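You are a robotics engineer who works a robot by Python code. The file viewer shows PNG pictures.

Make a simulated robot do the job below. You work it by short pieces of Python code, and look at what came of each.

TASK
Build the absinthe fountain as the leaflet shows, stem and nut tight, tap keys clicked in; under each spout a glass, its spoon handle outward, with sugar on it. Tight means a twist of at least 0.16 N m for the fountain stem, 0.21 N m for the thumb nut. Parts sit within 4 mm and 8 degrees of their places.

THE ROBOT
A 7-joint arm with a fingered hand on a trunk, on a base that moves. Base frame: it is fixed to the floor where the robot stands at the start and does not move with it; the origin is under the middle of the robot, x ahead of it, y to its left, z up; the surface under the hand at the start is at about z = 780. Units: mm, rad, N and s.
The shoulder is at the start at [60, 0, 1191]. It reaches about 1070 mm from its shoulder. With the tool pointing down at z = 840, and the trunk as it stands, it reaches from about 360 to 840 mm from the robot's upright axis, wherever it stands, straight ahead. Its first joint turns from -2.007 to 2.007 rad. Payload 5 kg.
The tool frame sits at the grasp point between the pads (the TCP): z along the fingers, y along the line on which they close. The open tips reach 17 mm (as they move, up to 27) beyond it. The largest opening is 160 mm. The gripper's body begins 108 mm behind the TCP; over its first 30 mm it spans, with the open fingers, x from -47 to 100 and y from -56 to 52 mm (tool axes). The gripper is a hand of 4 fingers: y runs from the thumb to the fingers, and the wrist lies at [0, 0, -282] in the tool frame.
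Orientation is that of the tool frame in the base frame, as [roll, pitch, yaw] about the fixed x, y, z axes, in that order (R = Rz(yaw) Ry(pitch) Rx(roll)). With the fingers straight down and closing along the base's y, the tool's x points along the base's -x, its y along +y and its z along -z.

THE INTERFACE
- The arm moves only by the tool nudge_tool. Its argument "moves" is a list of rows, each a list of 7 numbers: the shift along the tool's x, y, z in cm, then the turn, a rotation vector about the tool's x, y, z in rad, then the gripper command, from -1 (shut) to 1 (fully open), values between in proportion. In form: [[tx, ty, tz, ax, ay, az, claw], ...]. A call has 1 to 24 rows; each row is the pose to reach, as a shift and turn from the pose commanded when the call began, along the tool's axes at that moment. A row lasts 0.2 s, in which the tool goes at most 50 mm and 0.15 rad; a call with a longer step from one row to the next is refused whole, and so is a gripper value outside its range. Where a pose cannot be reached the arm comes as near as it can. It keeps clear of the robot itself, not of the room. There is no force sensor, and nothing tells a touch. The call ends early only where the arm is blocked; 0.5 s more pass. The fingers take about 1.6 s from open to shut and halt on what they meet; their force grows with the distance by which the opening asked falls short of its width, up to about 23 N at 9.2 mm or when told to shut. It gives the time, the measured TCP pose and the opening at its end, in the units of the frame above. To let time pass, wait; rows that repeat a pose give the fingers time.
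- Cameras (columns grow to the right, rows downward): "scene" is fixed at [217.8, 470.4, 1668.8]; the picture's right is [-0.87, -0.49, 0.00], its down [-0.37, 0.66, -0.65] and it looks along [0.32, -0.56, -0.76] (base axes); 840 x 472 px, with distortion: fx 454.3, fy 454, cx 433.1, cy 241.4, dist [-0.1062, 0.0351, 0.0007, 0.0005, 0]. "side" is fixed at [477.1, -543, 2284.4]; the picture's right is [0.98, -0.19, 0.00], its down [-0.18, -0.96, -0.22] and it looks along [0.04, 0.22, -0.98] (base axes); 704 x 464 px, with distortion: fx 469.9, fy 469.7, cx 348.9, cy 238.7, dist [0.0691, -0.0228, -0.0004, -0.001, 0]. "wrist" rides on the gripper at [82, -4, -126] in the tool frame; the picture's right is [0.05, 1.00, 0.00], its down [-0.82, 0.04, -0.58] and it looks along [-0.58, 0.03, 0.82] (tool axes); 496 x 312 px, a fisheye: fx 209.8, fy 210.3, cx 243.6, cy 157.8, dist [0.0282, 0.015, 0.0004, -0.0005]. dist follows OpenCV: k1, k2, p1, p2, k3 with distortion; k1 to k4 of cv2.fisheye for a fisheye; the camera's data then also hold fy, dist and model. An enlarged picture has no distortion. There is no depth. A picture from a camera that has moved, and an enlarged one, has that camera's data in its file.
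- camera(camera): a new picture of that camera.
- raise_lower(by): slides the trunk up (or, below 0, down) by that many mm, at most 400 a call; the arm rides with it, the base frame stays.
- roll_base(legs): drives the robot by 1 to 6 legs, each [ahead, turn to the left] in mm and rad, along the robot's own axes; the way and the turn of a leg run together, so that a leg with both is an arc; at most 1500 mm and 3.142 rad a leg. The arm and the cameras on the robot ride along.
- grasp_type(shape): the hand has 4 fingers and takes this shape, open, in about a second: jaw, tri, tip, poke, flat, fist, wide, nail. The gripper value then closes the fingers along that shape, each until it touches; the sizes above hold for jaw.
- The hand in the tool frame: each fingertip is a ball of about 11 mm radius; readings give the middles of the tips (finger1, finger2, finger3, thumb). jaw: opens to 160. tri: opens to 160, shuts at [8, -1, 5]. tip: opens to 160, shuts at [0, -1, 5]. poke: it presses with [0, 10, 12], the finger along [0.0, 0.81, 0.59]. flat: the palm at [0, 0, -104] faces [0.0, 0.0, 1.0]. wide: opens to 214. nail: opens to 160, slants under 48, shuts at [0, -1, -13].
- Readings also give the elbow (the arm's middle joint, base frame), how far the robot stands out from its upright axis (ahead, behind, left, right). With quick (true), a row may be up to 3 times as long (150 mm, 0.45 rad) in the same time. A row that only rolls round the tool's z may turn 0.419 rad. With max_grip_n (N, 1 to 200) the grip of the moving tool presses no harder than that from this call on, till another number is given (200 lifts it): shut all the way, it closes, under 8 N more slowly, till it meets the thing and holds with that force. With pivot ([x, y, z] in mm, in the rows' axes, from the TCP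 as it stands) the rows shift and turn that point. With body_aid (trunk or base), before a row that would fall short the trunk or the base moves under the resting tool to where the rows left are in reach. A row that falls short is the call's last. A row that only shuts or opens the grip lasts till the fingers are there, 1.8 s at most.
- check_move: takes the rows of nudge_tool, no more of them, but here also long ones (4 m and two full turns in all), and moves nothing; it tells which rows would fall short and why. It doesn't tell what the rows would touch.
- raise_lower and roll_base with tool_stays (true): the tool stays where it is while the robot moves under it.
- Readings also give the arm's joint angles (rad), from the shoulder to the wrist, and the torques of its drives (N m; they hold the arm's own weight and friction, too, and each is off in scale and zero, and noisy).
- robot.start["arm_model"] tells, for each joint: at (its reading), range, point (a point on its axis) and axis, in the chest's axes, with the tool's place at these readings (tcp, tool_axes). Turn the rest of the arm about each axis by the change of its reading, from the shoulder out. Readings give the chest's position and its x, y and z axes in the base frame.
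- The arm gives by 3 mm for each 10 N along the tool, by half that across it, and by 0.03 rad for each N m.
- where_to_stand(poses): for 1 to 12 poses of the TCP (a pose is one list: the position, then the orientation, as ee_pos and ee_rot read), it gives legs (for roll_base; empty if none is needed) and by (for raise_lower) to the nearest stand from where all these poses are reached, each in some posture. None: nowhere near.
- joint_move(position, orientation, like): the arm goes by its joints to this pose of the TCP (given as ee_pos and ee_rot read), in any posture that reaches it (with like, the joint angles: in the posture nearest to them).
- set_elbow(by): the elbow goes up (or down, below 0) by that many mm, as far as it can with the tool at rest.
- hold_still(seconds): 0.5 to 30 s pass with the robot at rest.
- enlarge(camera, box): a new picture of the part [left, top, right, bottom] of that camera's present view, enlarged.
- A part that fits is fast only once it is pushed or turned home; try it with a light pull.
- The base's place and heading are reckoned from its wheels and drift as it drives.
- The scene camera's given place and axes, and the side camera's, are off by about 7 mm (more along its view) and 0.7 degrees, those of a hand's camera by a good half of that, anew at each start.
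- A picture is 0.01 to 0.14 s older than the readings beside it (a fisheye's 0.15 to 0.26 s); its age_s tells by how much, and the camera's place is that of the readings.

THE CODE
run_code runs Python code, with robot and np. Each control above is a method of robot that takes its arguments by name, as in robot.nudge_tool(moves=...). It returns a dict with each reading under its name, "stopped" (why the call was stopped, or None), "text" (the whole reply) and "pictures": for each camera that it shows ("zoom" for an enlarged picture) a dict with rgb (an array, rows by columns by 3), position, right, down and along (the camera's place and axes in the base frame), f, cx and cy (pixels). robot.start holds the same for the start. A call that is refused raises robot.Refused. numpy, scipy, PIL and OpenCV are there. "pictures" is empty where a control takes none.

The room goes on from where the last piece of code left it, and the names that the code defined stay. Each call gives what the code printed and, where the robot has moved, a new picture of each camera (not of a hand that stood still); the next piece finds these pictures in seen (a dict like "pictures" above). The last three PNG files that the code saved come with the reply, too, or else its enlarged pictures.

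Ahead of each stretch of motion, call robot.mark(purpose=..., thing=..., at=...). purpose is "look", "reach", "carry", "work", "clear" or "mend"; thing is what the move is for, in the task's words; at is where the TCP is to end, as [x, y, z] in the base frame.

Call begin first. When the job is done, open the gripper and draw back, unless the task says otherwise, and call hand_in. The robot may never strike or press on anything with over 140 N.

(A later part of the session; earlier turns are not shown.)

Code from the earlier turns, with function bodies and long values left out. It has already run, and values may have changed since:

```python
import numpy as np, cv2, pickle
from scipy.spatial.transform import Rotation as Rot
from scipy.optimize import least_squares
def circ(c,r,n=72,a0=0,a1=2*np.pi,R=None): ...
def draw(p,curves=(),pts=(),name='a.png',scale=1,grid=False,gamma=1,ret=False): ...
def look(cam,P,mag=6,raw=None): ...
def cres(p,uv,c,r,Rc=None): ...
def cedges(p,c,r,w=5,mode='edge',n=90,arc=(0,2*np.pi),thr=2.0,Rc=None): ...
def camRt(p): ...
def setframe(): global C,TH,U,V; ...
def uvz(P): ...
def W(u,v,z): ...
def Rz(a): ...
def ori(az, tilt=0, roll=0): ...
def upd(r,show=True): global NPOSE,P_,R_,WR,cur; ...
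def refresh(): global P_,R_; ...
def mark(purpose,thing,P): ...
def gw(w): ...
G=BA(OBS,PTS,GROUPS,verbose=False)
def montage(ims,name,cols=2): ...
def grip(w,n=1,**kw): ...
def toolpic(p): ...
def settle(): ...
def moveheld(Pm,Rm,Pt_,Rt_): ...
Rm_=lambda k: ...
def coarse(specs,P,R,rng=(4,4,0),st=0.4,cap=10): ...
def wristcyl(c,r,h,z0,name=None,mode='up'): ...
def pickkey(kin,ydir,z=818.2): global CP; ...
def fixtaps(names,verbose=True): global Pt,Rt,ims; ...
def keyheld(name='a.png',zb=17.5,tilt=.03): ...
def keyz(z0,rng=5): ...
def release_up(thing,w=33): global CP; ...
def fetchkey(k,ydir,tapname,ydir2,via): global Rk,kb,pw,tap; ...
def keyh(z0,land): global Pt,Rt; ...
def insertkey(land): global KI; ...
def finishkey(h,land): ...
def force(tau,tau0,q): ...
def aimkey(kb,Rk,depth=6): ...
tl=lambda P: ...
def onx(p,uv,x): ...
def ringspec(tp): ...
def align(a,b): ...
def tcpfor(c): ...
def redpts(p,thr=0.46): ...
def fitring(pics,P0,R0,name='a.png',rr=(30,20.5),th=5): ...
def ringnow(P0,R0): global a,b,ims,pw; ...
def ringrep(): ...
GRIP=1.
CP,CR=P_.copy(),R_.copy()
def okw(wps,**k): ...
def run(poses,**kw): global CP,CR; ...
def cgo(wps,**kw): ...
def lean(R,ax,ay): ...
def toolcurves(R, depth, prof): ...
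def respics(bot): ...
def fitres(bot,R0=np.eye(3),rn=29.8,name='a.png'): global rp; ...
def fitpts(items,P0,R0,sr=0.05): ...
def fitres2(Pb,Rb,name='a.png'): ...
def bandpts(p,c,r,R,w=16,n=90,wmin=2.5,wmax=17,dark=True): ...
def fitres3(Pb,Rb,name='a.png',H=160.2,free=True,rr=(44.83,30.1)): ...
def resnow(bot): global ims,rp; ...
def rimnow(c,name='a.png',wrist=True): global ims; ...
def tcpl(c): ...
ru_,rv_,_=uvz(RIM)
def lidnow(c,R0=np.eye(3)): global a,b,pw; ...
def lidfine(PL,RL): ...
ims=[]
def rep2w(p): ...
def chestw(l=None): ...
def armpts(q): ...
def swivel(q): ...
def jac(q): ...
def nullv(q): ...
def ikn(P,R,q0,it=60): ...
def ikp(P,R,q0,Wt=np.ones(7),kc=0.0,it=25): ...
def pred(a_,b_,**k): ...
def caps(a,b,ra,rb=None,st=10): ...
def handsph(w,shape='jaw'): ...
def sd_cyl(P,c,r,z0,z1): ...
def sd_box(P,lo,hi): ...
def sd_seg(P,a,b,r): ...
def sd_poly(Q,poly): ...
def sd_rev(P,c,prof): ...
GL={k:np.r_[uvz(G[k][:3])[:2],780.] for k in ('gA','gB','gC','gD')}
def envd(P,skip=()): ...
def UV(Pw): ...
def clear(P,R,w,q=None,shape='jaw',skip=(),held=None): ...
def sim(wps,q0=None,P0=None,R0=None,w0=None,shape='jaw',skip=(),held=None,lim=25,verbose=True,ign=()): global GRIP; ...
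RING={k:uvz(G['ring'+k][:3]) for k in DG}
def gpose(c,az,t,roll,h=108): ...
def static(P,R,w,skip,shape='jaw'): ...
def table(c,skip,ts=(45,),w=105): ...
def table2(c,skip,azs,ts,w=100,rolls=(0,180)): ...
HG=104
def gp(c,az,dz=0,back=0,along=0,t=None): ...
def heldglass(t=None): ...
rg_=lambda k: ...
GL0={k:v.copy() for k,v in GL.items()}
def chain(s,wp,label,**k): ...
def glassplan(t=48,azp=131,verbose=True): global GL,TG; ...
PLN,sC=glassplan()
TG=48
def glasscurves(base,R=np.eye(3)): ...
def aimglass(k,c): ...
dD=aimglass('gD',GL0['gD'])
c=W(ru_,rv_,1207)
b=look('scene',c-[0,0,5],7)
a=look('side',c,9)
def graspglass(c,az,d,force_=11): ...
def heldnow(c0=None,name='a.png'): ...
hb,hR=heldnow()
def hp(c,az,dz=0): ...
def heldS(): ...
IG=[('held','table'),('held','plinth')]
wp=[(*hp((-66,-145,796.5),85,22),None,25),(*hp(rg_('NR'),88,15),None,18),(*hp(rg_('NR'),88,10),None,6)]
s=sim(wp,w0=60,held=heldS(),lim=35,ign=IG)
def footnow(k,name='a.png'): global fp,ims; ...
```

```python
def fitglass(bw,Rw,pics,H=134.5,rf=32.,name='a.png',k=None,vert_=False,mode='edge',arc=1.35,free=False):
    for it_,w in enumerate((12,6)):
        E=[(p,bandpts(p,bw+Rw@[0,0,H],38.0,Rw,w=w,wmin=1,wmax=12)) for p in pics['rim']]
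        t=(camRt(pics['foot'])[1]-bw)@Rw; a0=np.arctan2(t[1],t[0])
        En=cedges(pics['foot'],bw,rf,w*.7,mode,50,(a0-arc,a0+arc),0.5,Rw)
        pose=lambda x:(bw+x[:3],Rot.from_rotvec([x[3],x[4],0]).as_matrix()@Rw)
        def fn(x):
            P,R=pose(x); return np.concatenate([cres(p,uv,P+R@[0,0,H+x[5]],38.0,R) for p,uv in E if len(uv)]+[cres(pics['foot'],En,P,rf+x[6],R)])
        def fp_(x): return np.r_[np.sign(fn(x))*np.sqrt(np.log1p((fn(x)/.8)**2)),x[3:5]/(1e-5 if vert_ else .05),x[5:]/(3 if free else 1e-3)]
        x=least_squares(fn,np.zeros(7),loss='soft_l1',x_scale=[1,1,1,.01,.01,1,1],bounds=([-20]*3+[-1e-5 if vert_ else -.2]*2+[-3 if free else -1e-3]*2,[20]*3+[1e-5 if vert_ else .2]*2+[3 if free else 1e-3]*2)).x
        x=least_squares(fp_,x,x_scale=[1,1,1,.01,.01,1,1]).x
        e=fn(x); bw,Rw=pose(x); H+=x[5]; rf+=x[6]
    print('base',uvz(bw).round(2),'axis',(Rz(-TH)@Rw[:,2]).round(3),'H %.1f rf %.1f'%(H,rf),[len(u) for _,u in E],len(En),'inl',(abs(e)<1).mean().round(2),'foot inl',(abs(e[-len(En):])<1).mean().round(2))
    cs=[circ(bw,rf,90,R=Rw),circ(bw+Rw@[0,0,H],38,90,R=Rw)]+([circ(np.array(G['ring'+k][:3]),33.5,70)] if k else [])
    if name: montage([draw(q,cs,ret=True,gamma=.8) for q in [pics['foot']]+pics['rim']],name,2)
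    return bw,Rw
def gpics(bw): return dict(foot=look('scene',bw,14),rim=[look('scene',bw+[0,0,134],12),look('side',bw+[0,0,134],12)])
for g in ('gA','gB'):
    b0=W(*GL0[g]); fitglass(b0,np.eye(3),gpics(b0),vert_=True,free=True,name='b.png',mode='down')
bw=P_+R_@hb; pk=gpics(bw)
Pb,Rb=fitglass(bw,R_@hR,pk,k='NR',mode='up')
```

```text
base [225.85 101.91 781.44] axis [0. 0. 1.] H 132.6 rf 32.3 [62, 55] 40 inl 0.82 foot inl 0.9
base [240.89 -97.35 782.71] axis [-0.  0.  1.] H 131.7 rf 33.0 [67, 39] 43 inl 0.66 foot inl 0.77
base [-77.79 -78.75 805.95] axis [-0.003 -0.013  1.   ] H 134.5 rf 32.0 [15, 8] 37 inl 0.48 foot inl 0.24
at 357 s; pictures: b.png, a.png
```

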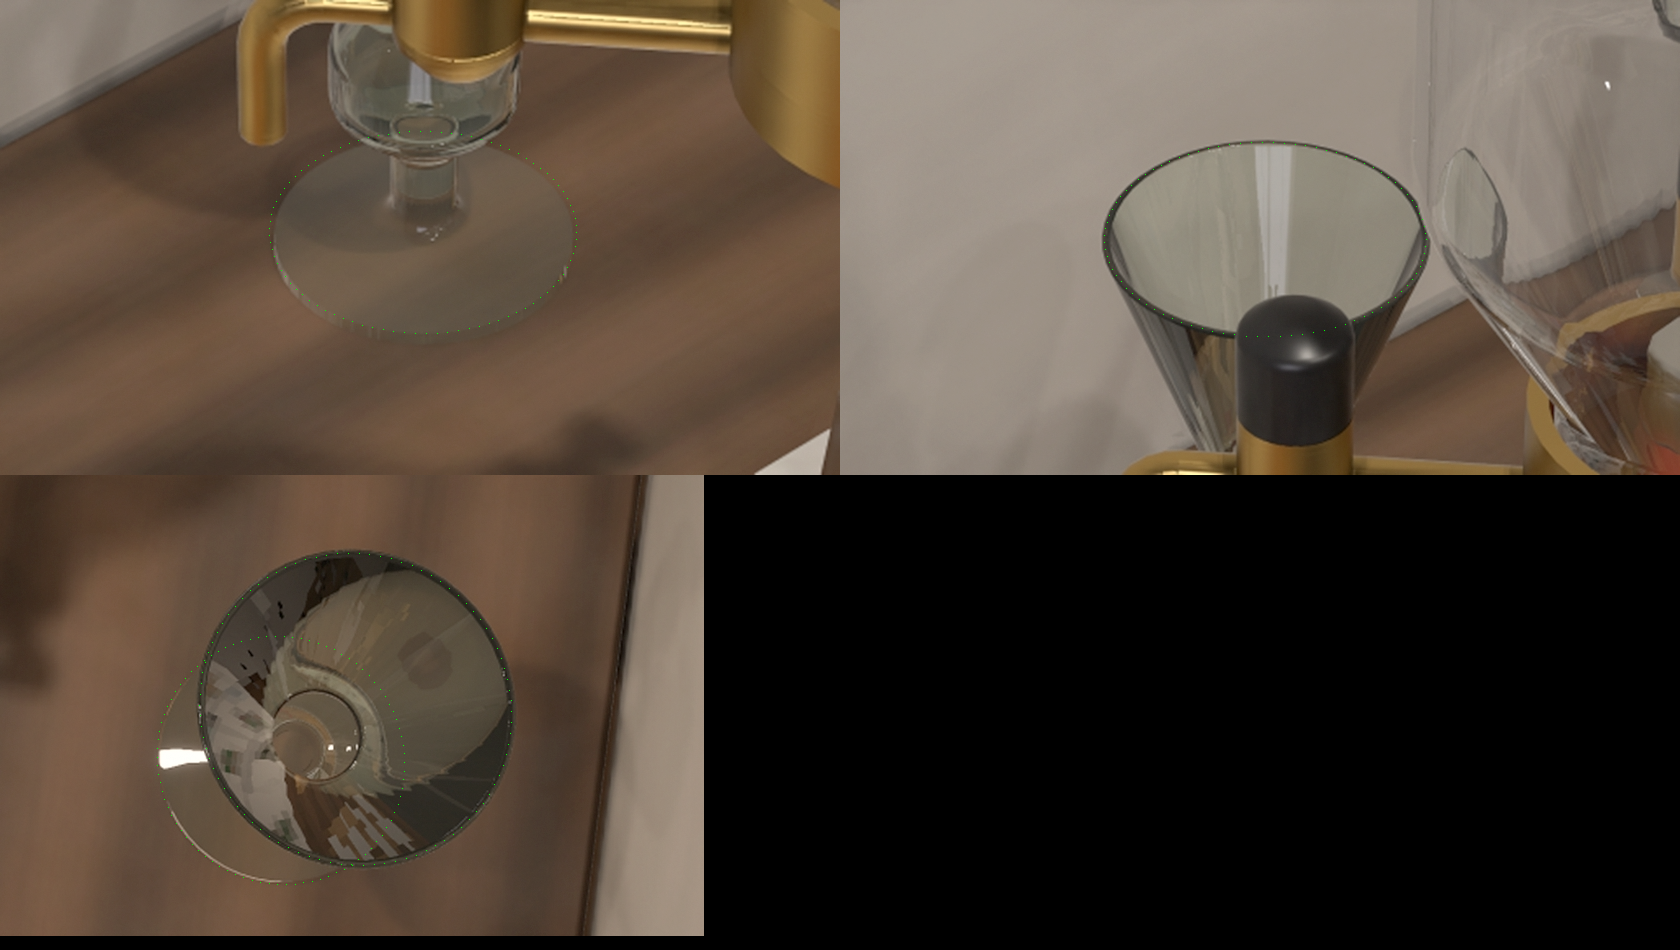

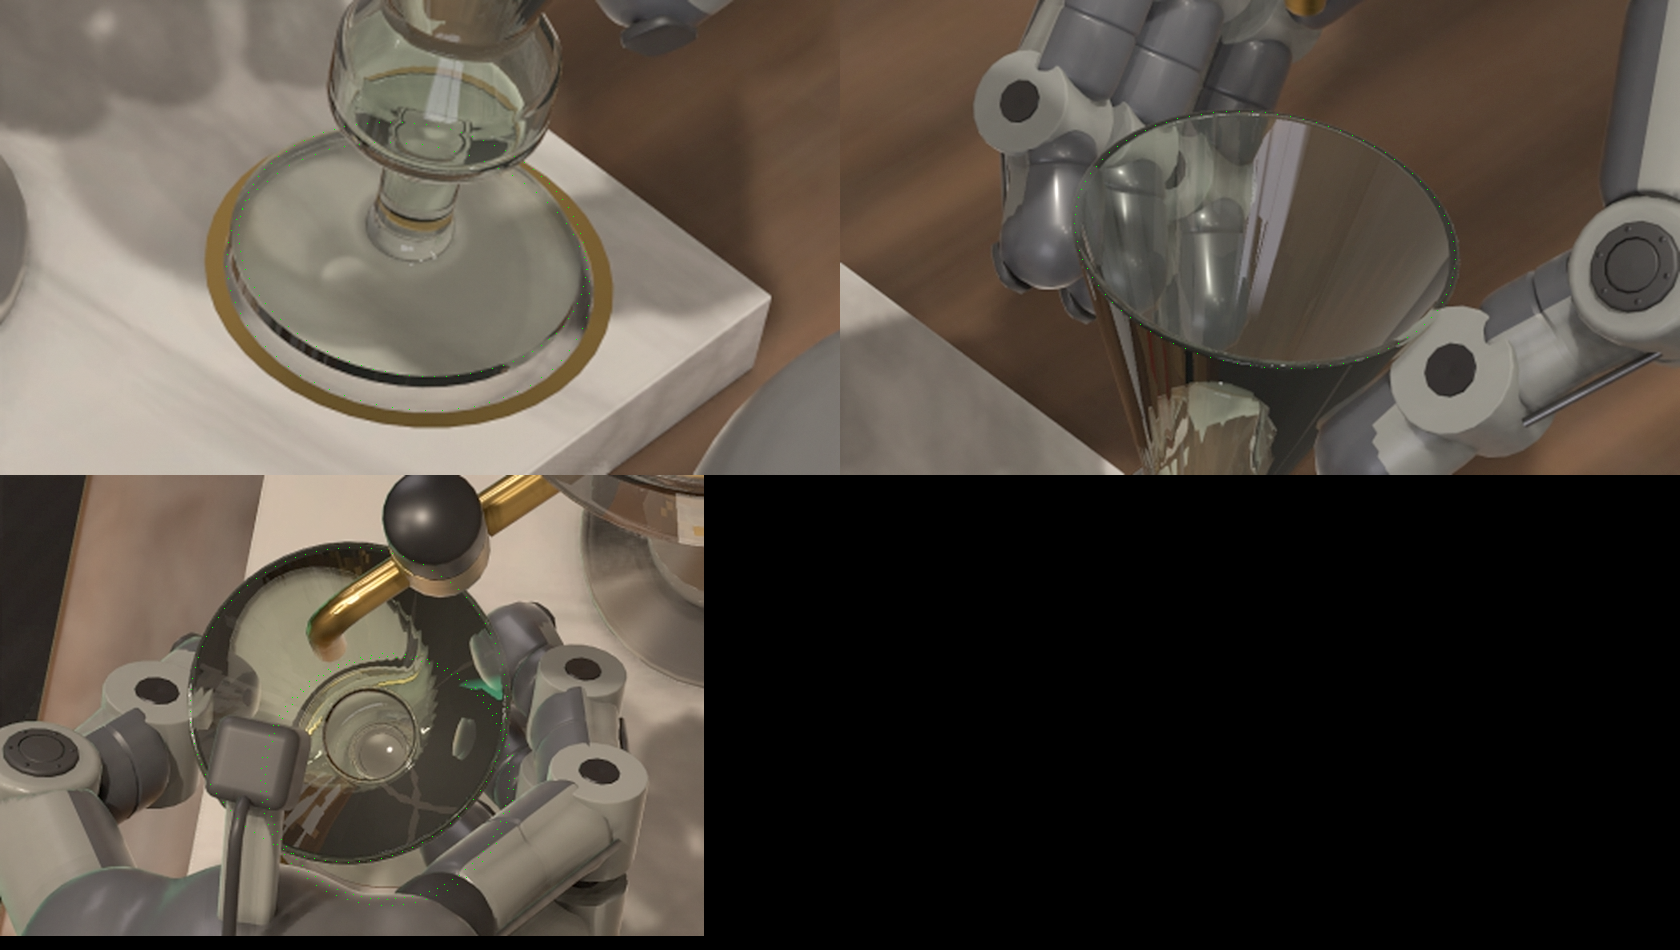

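```python
Pb,Rb=fitglass(Pb+[0,0,2]+1.5*V-1.2*U,Rb,pk,H=132.6,rf=32.2,k='NR',mode='down',arc=1.0)
Pb=Pb-Rb[:,2]*2.4
def setdown(Pb,Rb,k,zend=795.2,gain=1):
    tgt=W(RING[k][0],RING[k][1],zend); Pn,Rn=moveheld(Pb,Rb,tgt,align(Rb[:,2],[0,0,1])@Rb); h=Pb[2]-zend
    tau0=np.array(cur['joint torques'])
    rows=[(Pn+[0,0,z],Rn,GRIP) for z in (max(h-2,7.5),7,4.5,2,0)]
    run(rows,alpha=0); print('F',force(np.array(cur['joint torques']),tau0,np.array(cur['joint angles'])).round(1)); settle()
    bw=W(RING[k][0],RING[k][1],796.3); pk=gpics(bw)
    montage([draw(q,[circ(bw+[0,0,2.4],32.2,90),circ(bw+[0,0,135],38,90)],ret=True,gamma=.8) for q in [pk['foot']]+pk['rim']],'b.png',2); return pk
print(uvz(Pb))
assert np.linalg.norm(uvz(Pb)[:2]-RING['NR'][:2])<3
pk=setdown(Pb,Rb,'NR')
```

```text
base [-78.06 -76.29 807.84] axis [ 0.   -0.03  1.  ] H 132.6 rf 32.2 [17, 11] 50 inl 0.88 foot inl 1.0
[-78.06  -76.213 805.436]
t 358.1 stop None uvz [-77.  -81.3 902.6] ori z=[ 0.01   0.668 -0.744] ydir=-2.1 yz=-0.019 w 49.4 
  q [1.335, 1.223, 1.161, 2.171, -0.902, 1.073, -0.356] tau [-1.36, -17.96, 9.29, -2.08, 1.19, 0.39, -0.16]
  cmd [-78.3 -80.9 902.3] err [ 1.3 -0.4  0.3] [-0.     0.003  0.001] rows 5 tips [-0.6, 35.2, 6.3] [-0.3, -38.0, 3.8]
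F [-0.3  0.7 -2.1]
at 359 s; pictures: scene, wrist, side, a.png, b.png
```

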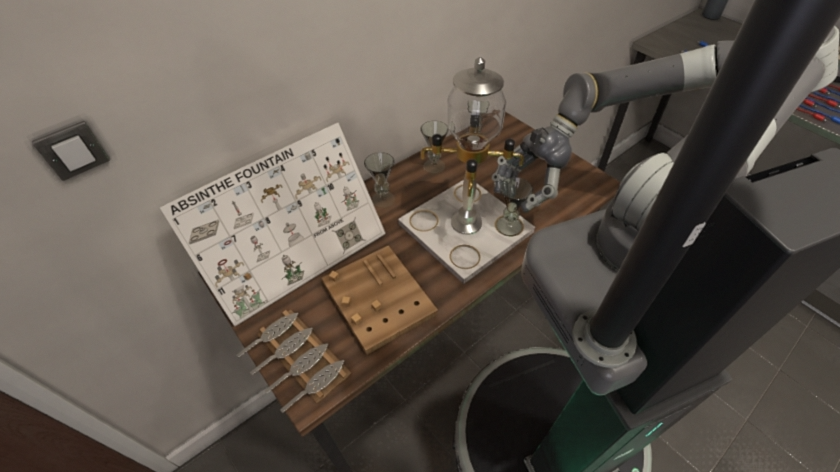

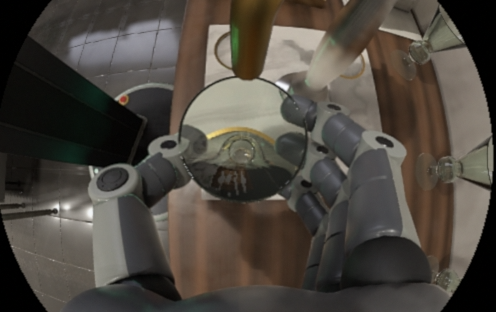

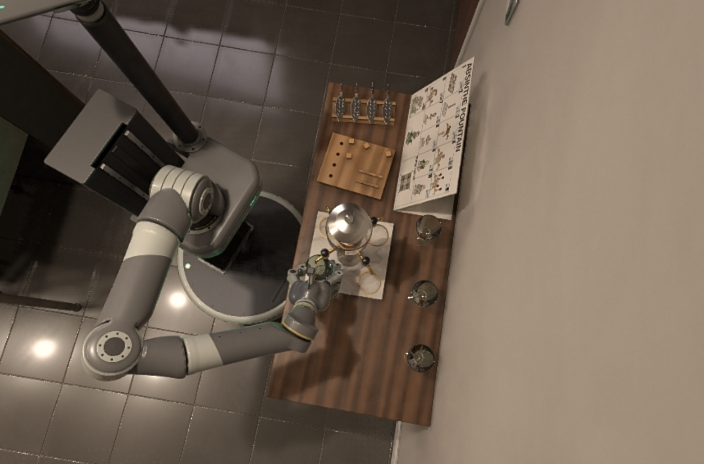

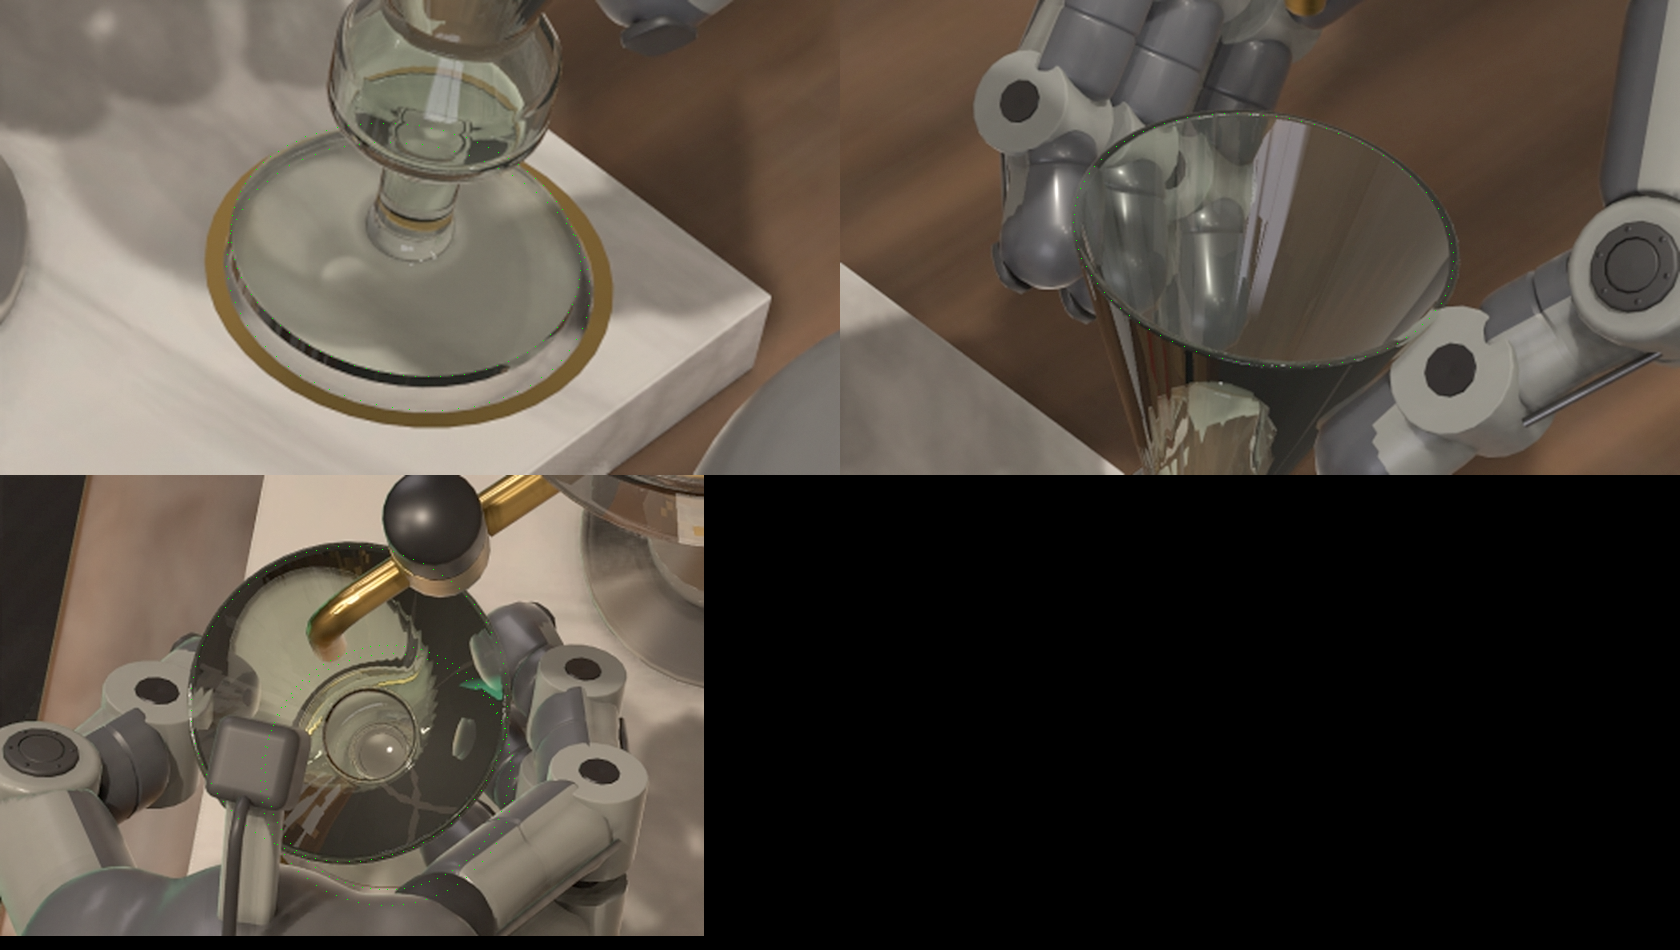

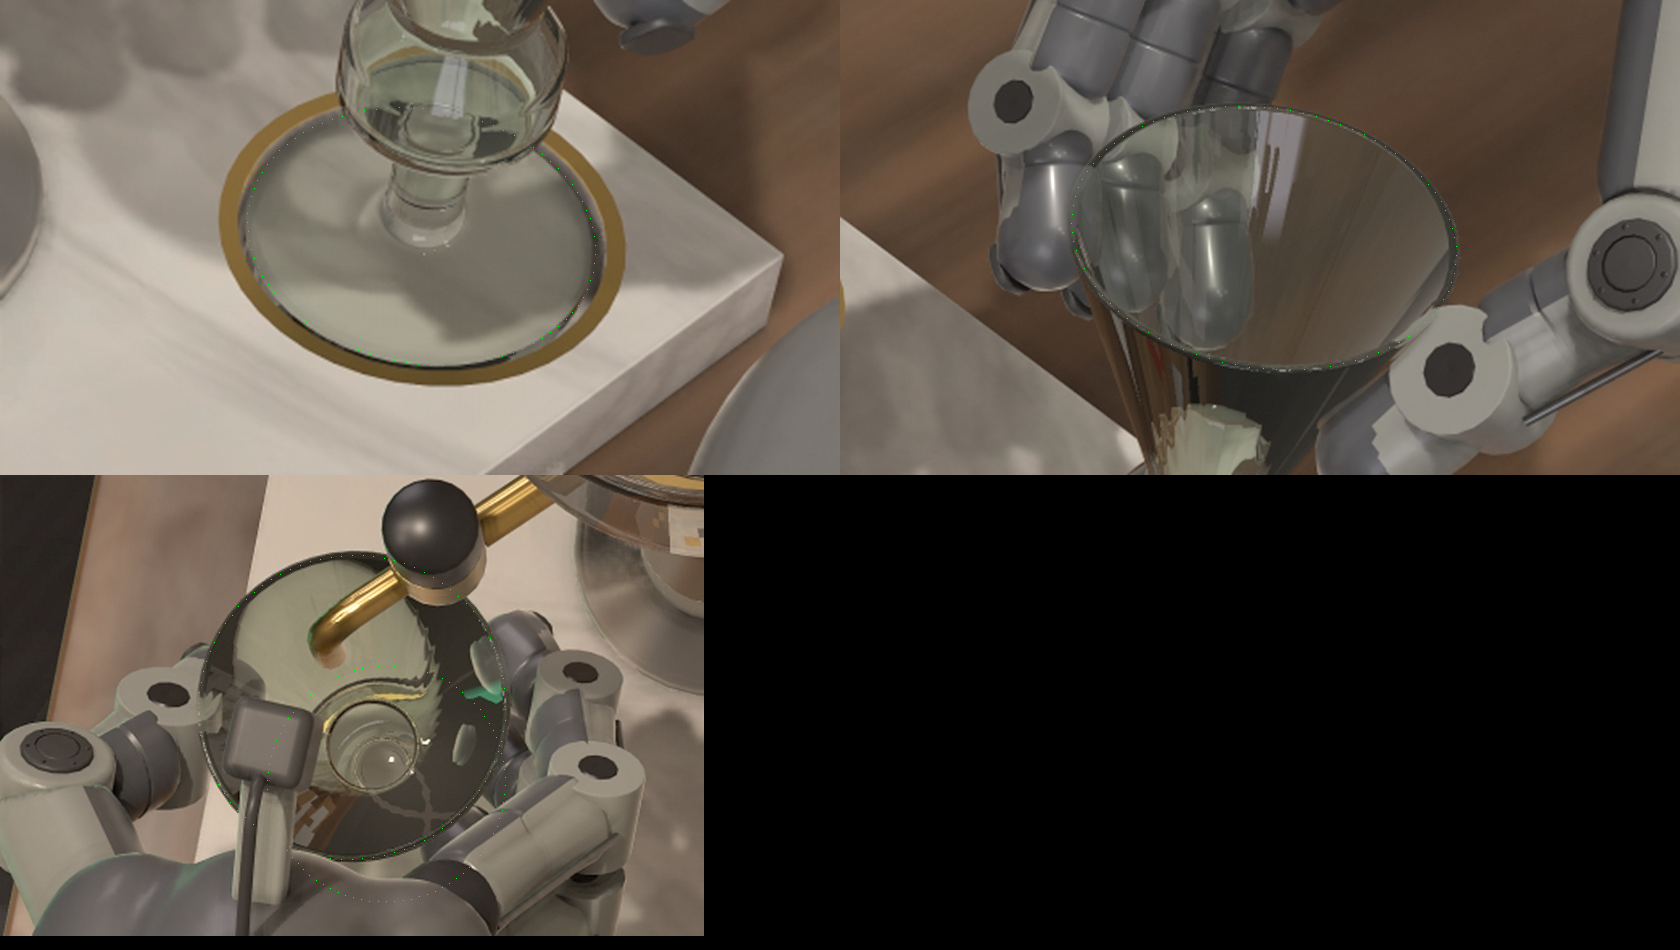

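```python
GL['NR']=rg_('NR'); B=GL0['gB']; azB=42
wp=[(CP-CR[:,2]*78,None,102,22),(*gp(np.r_[30,-215,830],66,30),104),(*gp(B,azB,10,0,120),104),(*gp(B,azB,0,0,55),104,25)]
s=sim(wp,w0=98,lim=30); assert s['minc']>7 and s['err']<1
mark('clear','glass',CP-CR[:,2]*78)
grip(100,max_grip_n=200)
mark('reach','glass',gp(B,azB)[0])
cgo(wp,alpha=.4); settle()
dB=aimglass('gB',B)
```

```text
rows 16 ikerr 0.0 margin 0.40 q [ 1.    1.25  1.11  1.82 -0.6   0.44  0.39] sw 59 [(11, 1, 'f30/NR'), (12, 0, 'thumb/NR'), (16, 1, 'f0/NR'), (17, 0, 'cam/tapNR'), (25, 15, 'f0/gB'), (25, 15, 'thumb/gB'), (28, 15, 'f30/gB'), (29, 0, 'f-30/NR')]
t 360.0 stop None uvz [-77.5 -81.  902.3] ori z=[ 0.01   0.668 -0.744] ydir=-2.1 yz=-0.019 w 97.4 
  q [1.335, 1.223, 1.161, 2.171, -0.902, 1.072, -0.354] tau [-1.06, -16.78, 8.79, -2.1, 0.94, 0.22, -0.09]
  cmd [-78.3 -80.9 902.3] err [ 0.8 -0.1  0. ] [-0.     0.003  0.001] rows 1 tips [-0.4, 60.3, 6.6] [0.0, -61.7, 3.8]
t 363.6 stop None uvz [ 208.7 -127.6  923.6] ori z=[ 0.551  0.495 -0.671] ydir=-48.0 yz=0.000 w 102.3 
  q [0.991, 1.243, 1.103, 1.817, -0.586, 0.443, 0.374] tau [-0.99, -23.31, 10.73, -3.91, 0.27, -0.73, -0.11]
  cmd [ 208.3 -127.7  924.1] err [ 0.4  0.  -0.5] [-0.002  0.002 -0.001] rows 16 tips [0.1, 61.8, 5.6] [0.1, -64.5, 4.1]
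offset uvz [-2.4  0.5 -0. ] r 37.7 55 0.88
at 364 s; pictures: scene, wrist, side, a.png
```

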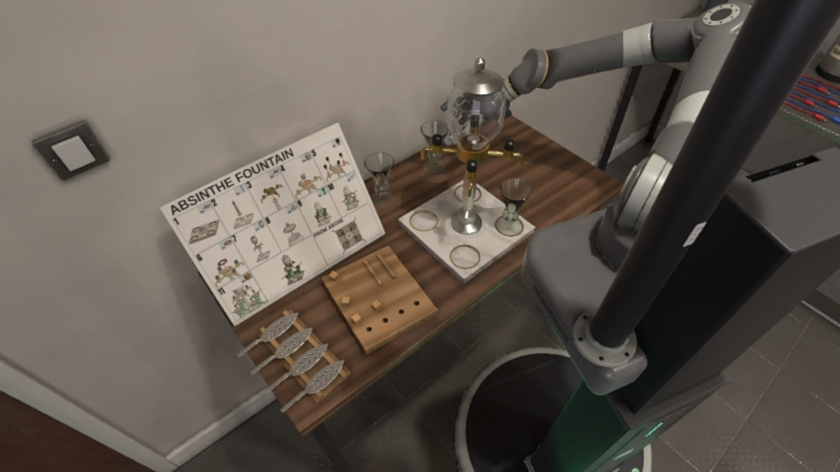

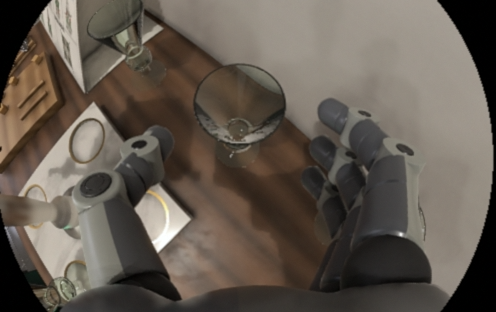

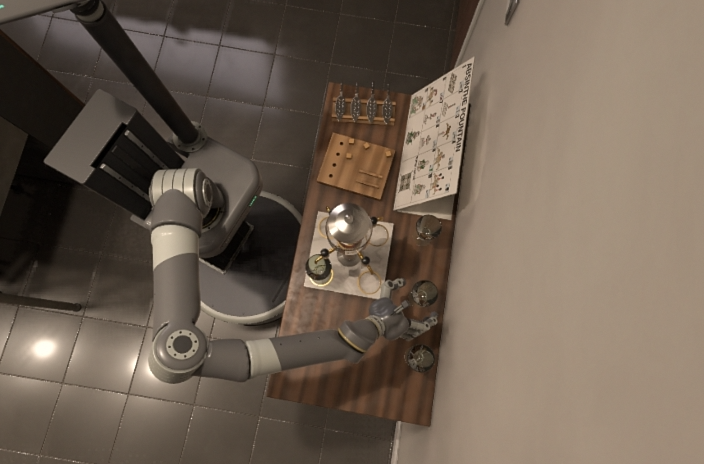

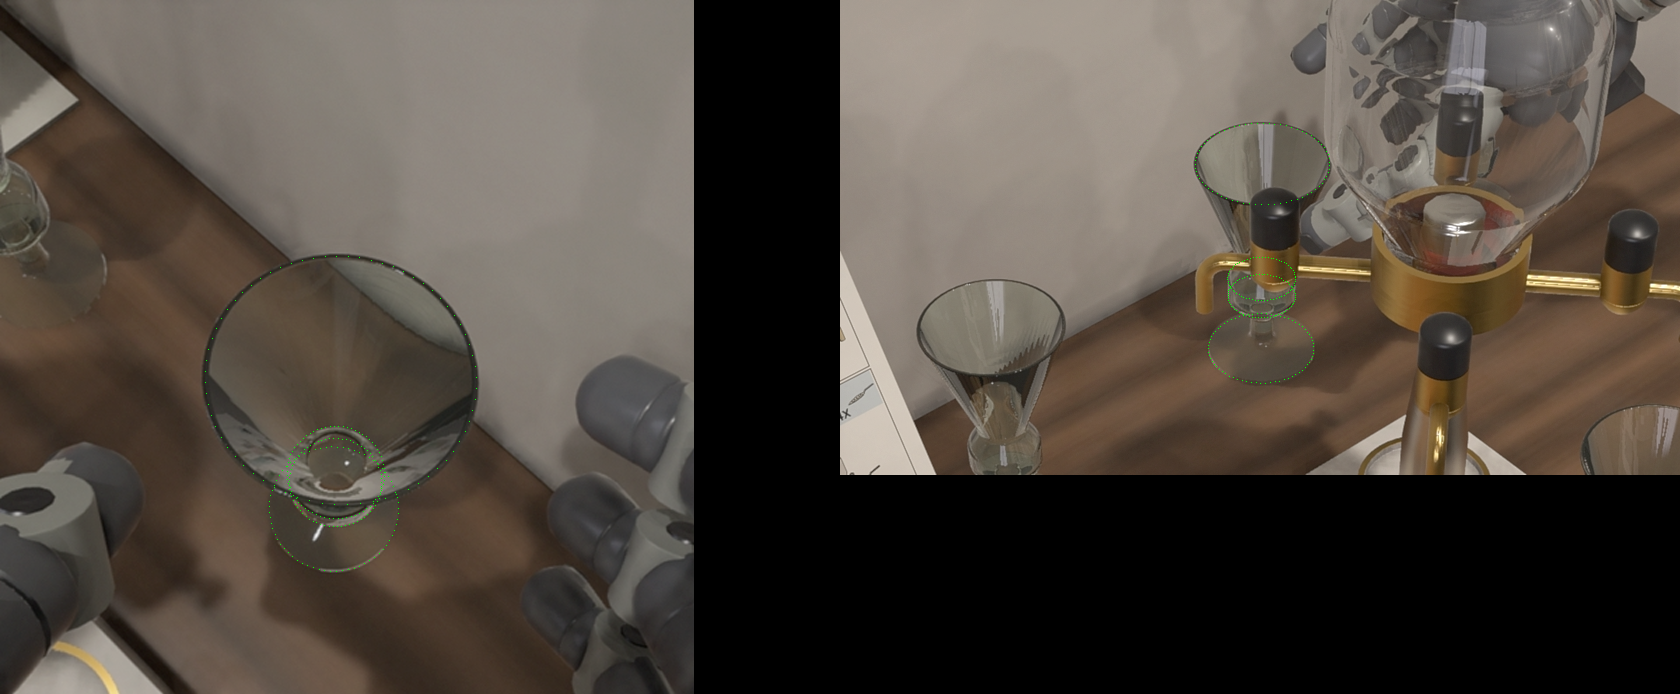

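```python
graspglass(B,azB,dB*.7)
mark('carry','glass',gp(rg_('FR'),84)[0])
cgo([(CP+[0,0,36],None,None,12)]); settle(); print(cur['fingertips'])
hb,hR=heldnow()
```

```text
t 365.9 stop None uvz [239.4 -99.8 889.9] ori z=[ 0.551  0.495 -0.671] ydir=-48.0 yz=0.000 w 89.4 
  q [0.873, 1.295, 1.044, 1.751, -0.579, 0.368, 0.407] tau [-1.0, -23.79, 11.26, -3.83, 0.15, -0.7, -0.07]
  cmd [ 237.7 -100.7  887.3] err [1.7 0.9 2.6] [-0.002  0.002 -0.001] rows 7 tips [0.2, 55.2, 5.5] [0.1, -56.9, 3.3]
t 367.4 stop None uvz [238.5 -99.9 888.2] ori z=[ 0.552  0.494 -0.671] ydir=-48.1 yz=0.000 w 50.2 
  q [0.871, 1.295, 1.042, 1.751, -0.579, 0.368, 0.408] tau [-1.32, -24.21, 11.45, -4.79, 0.24, -0.94, -0.16]
  cmd [ 238.4 -100.4  888.4] err [ 0.1  0.5 -0.2] [-0.001  0.001 -0.002] rows 1 tips [0.8, 34.8, 5.7] [0.2, -38.0, 3.1]
[[30.5, 36.4, 7.3], [0.8, 34.8, 5.7], [-30.4, 30.8, 5.9], [0.2, -38.0, 3.1]]
t 368.8 stop None uvz [ 237.  -101.5  924. ] ori z=[ 0.551  0.495 -0.671] ydir=-48.0 yz=0.000 w 50.0 
  q [0.899, 1.246, 1.093, 1.772, -0.611, 0.412, 0.457] tau [-1.2, -23.58, 12.17, -5.53, 0.45, -0.89, -0.12]
  cmd [ 238.4 -100.4  924.4] err [-1.4 -1.2 -0.4] [-0.001  0.001 -0.   ] rows 6 tips [0.8, 34.8, 5.7] [0.2, -38.0, 3.1]
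[[30.5, 36.4, 7.3], [0.8, 34.8, 5.7], [-30.1, 29.3, 5.5], [0.2, -38.0, 3.1]]
rim(tool) [ 20.9  -0.1 -16.8] base [238.8 -98.1 815.9] axis [-0.005 -0.018  1.   ] 48 0.98
at 369 s; pictures: scene, wrist, side, a.png
```

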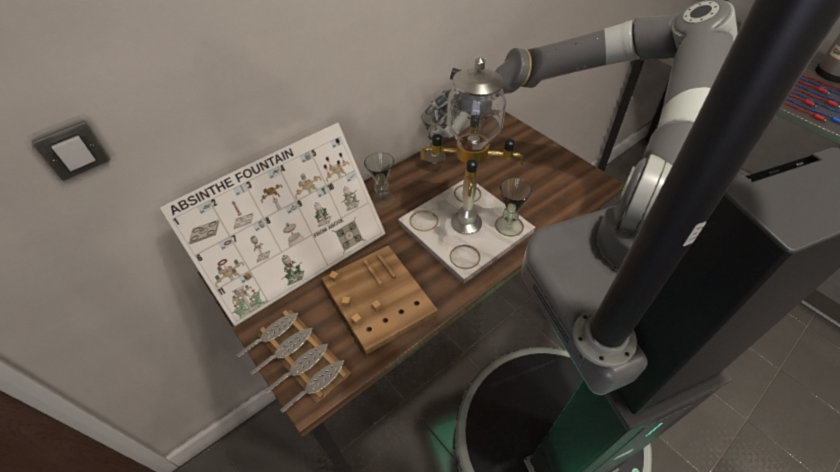

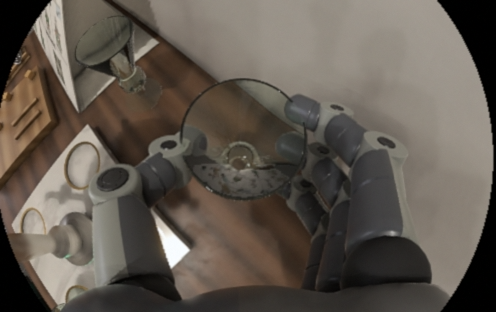

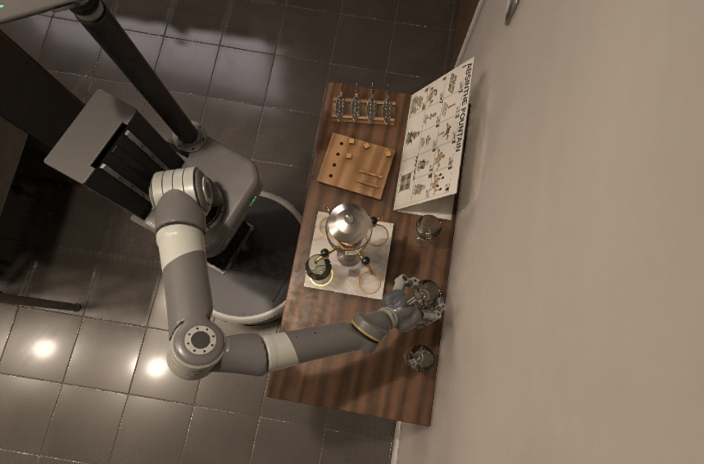

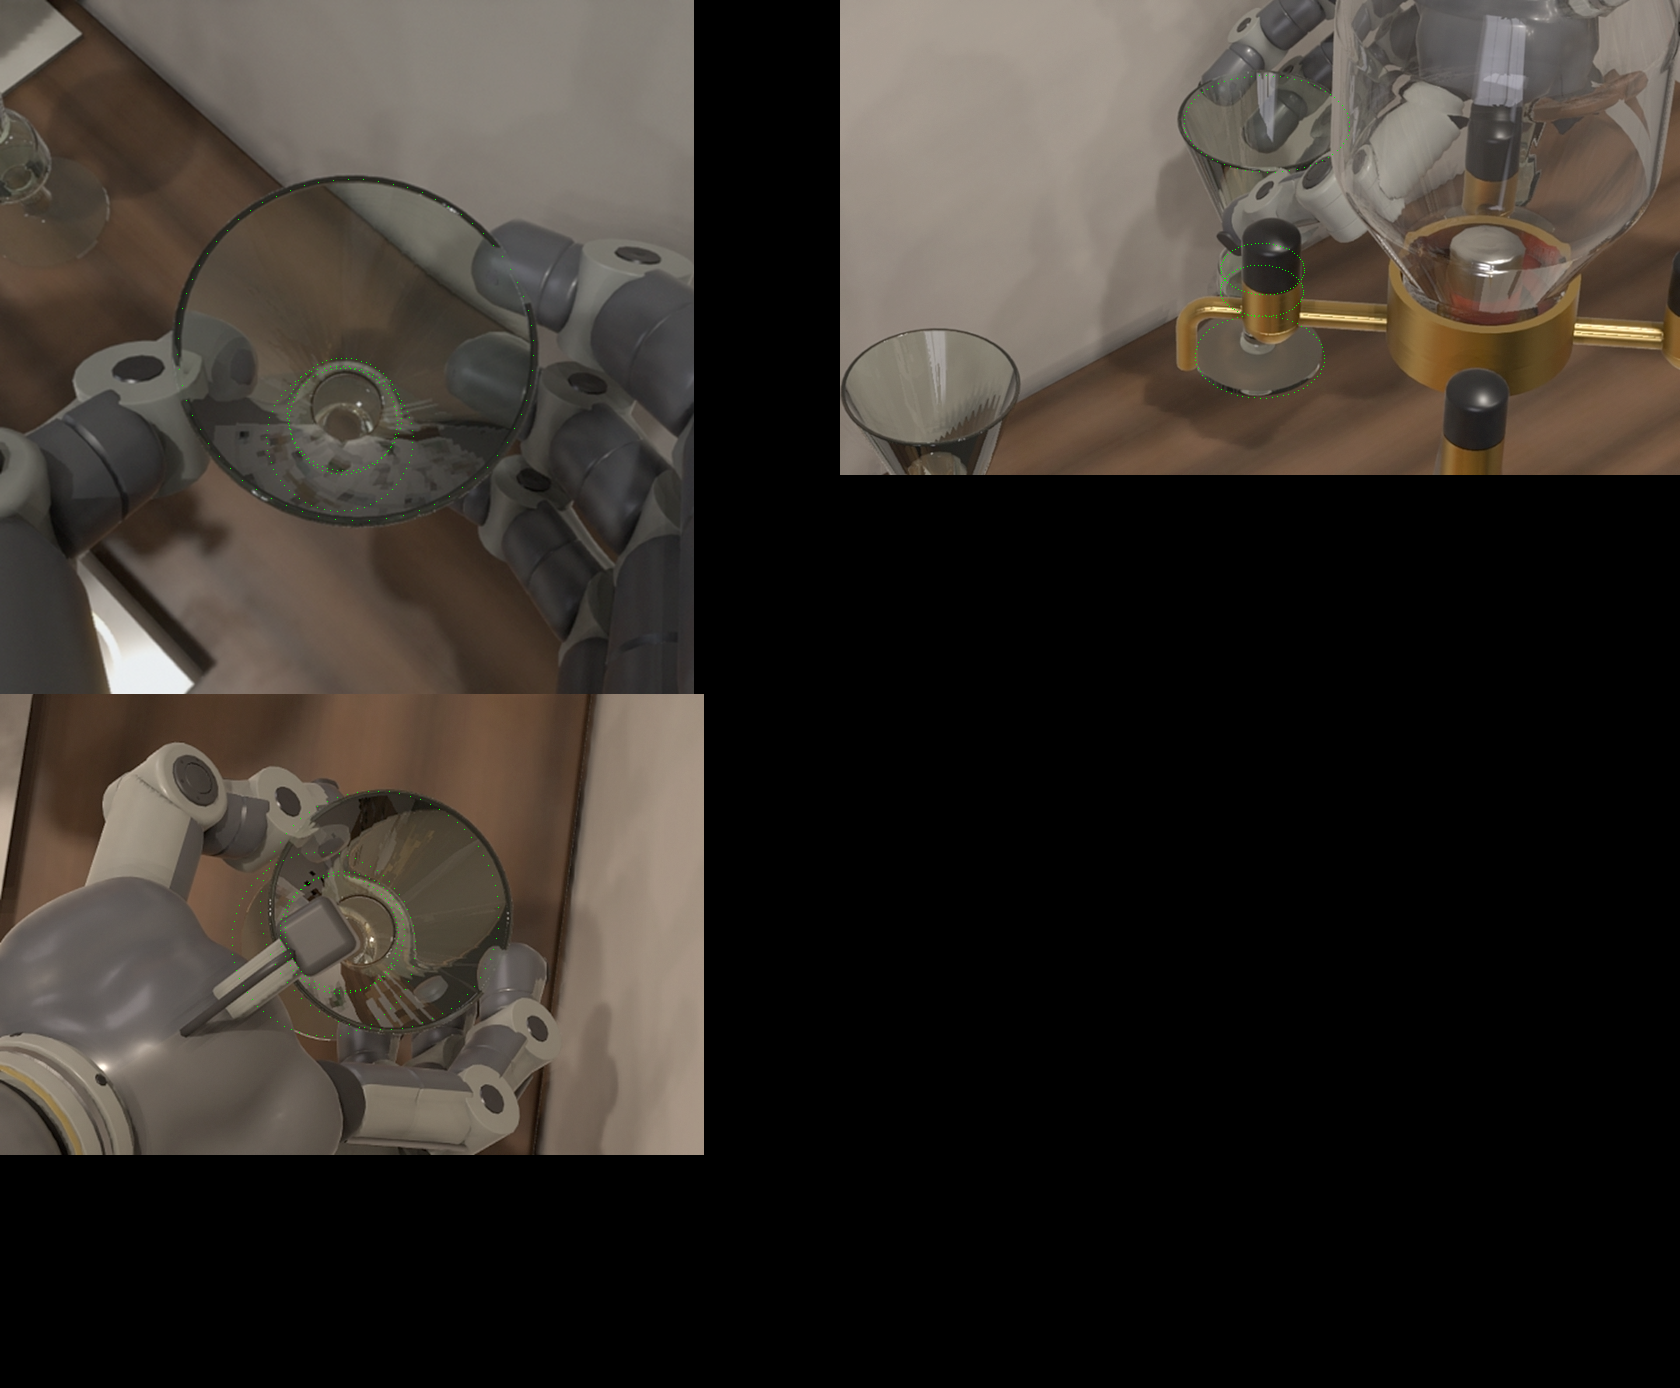

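```python
GL.pop('gB',None)
wp=[(*hp((165,-135,796.5),58,24),None,25),(*hp((100,-110,796.5),78,18),None,25),(*hp(rg_('FR'),84,14),None,15),(*hp(rg_('FR'),84,9.5),None,6)]
s=sim(wp,w0=60,held=heldS(),lim=35,ign=IG); assert s['minc']>12 and s['err']<1
cgo(wp,alpha=.2); settle()
def measfoot(k,arc=1.0):
    global pk
    bw=P_+R_@hb; pk=gpics(bw); print('by reading',uvz(bw).round(1))
    Pb,Rb=fitglass(bw+[0,0,2.4],R_@hR,pk,H=132.6,rf=32.2,k=k,mode='down',arc=arc); return Pb-Rb[:,2]*2.4,Rb
Pb,Rb=measfoot('FR',1.5)
```

```text
rows 12 ikerr 0.2 margin 0.79 q [ 1.04  1.36  1.19  1.78 -0.82  1.15 -0.35] sw 67 [(28, 11, 'cam/tapFR'), (32, 0, 'f30/wall')]
t 372.0 stop None uvz [ 75.6 -80.1 912.2] ori z=[ 0.086  0.723 -0.685] ydir=-6.1 yz=0.013 w 48.9 
  q [1.044, 1.347, 1.178, 1.791, -0.799, 1.129, -0.363] tau [-1.1, -22.41, 12.2, -3.07, 1.5, 0.43, -0.16]
  cmd [ 78.5 -80.3 913.7] err [-2.9  0.2 -1.5] [-0.004 -0.002 -0.002] rows 12 tips [0.4, 35.3, 6.1] [-0.8, -38.5, 4.4]
by reading [ 75.8 -78.3 804.6]
base [ 77.8  -77.89 806.14] axis [-0.011  0.006  1.   ] H 132.6 rf 32.2 [5, 12] 18 inl 0.54 foot inl 0.28
at 373 s; pictures: scene, wrist, side, a.png
```

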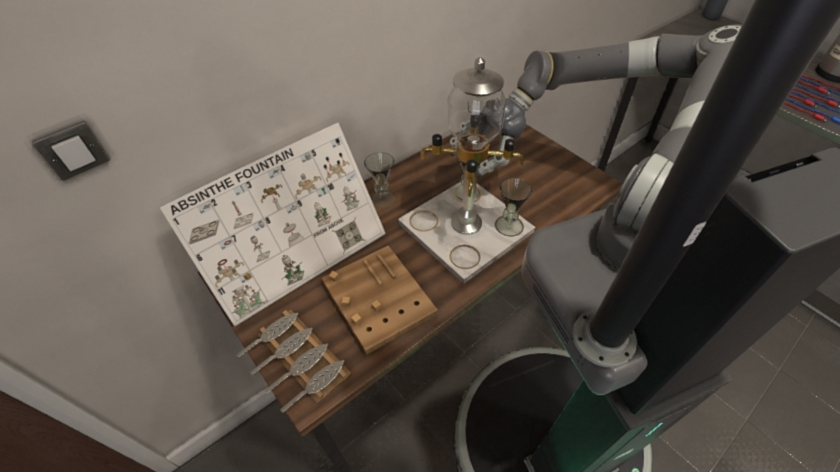

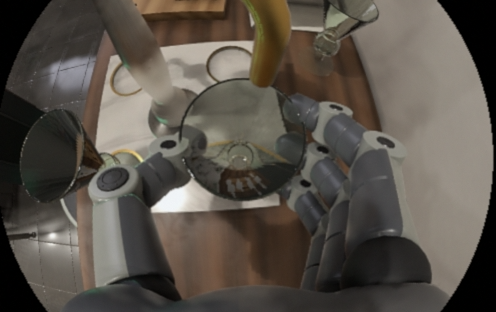

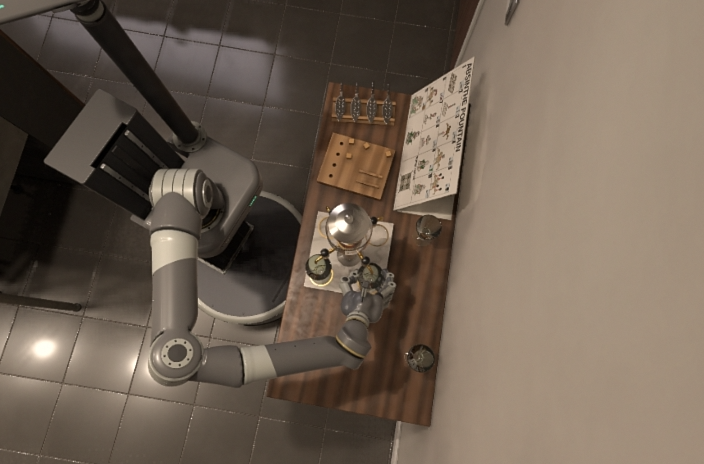

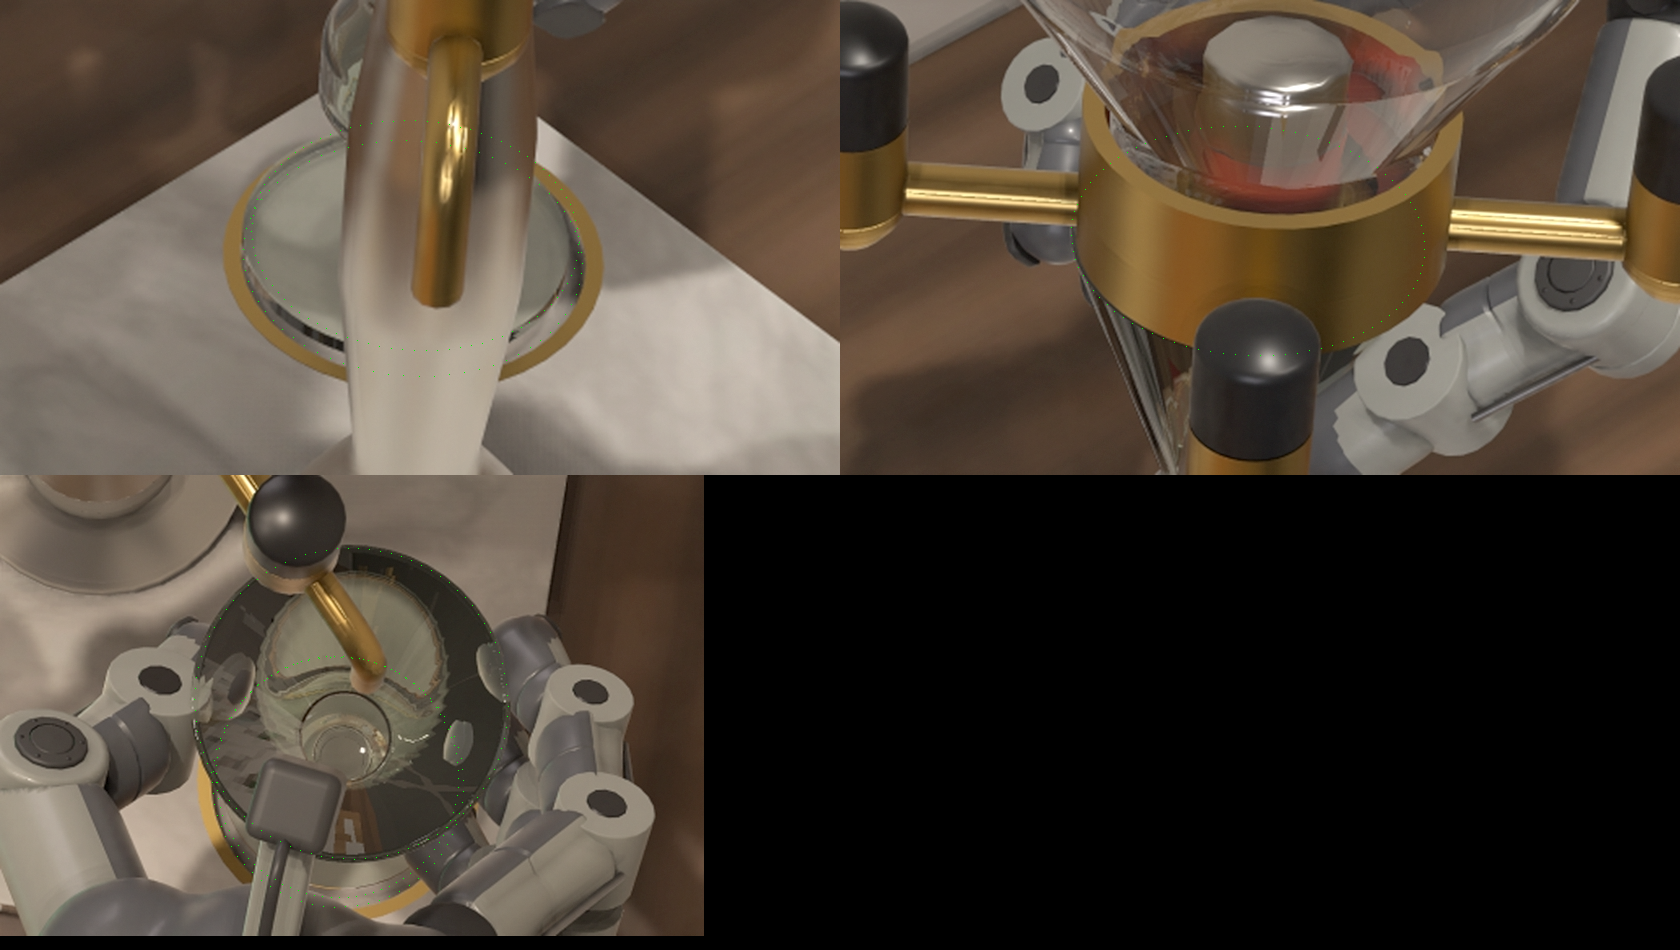

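```python
bw=P_+R_@hb
f1=look('scene',bw,20); f2=look('side',bw,20)
montage([draw(q,[],ret=True,gamma=.8,grid=True,scale=1.15) for q in (f1,f2)],'a.png',2)
```

```text
at 373 s; pictures: a.png
```

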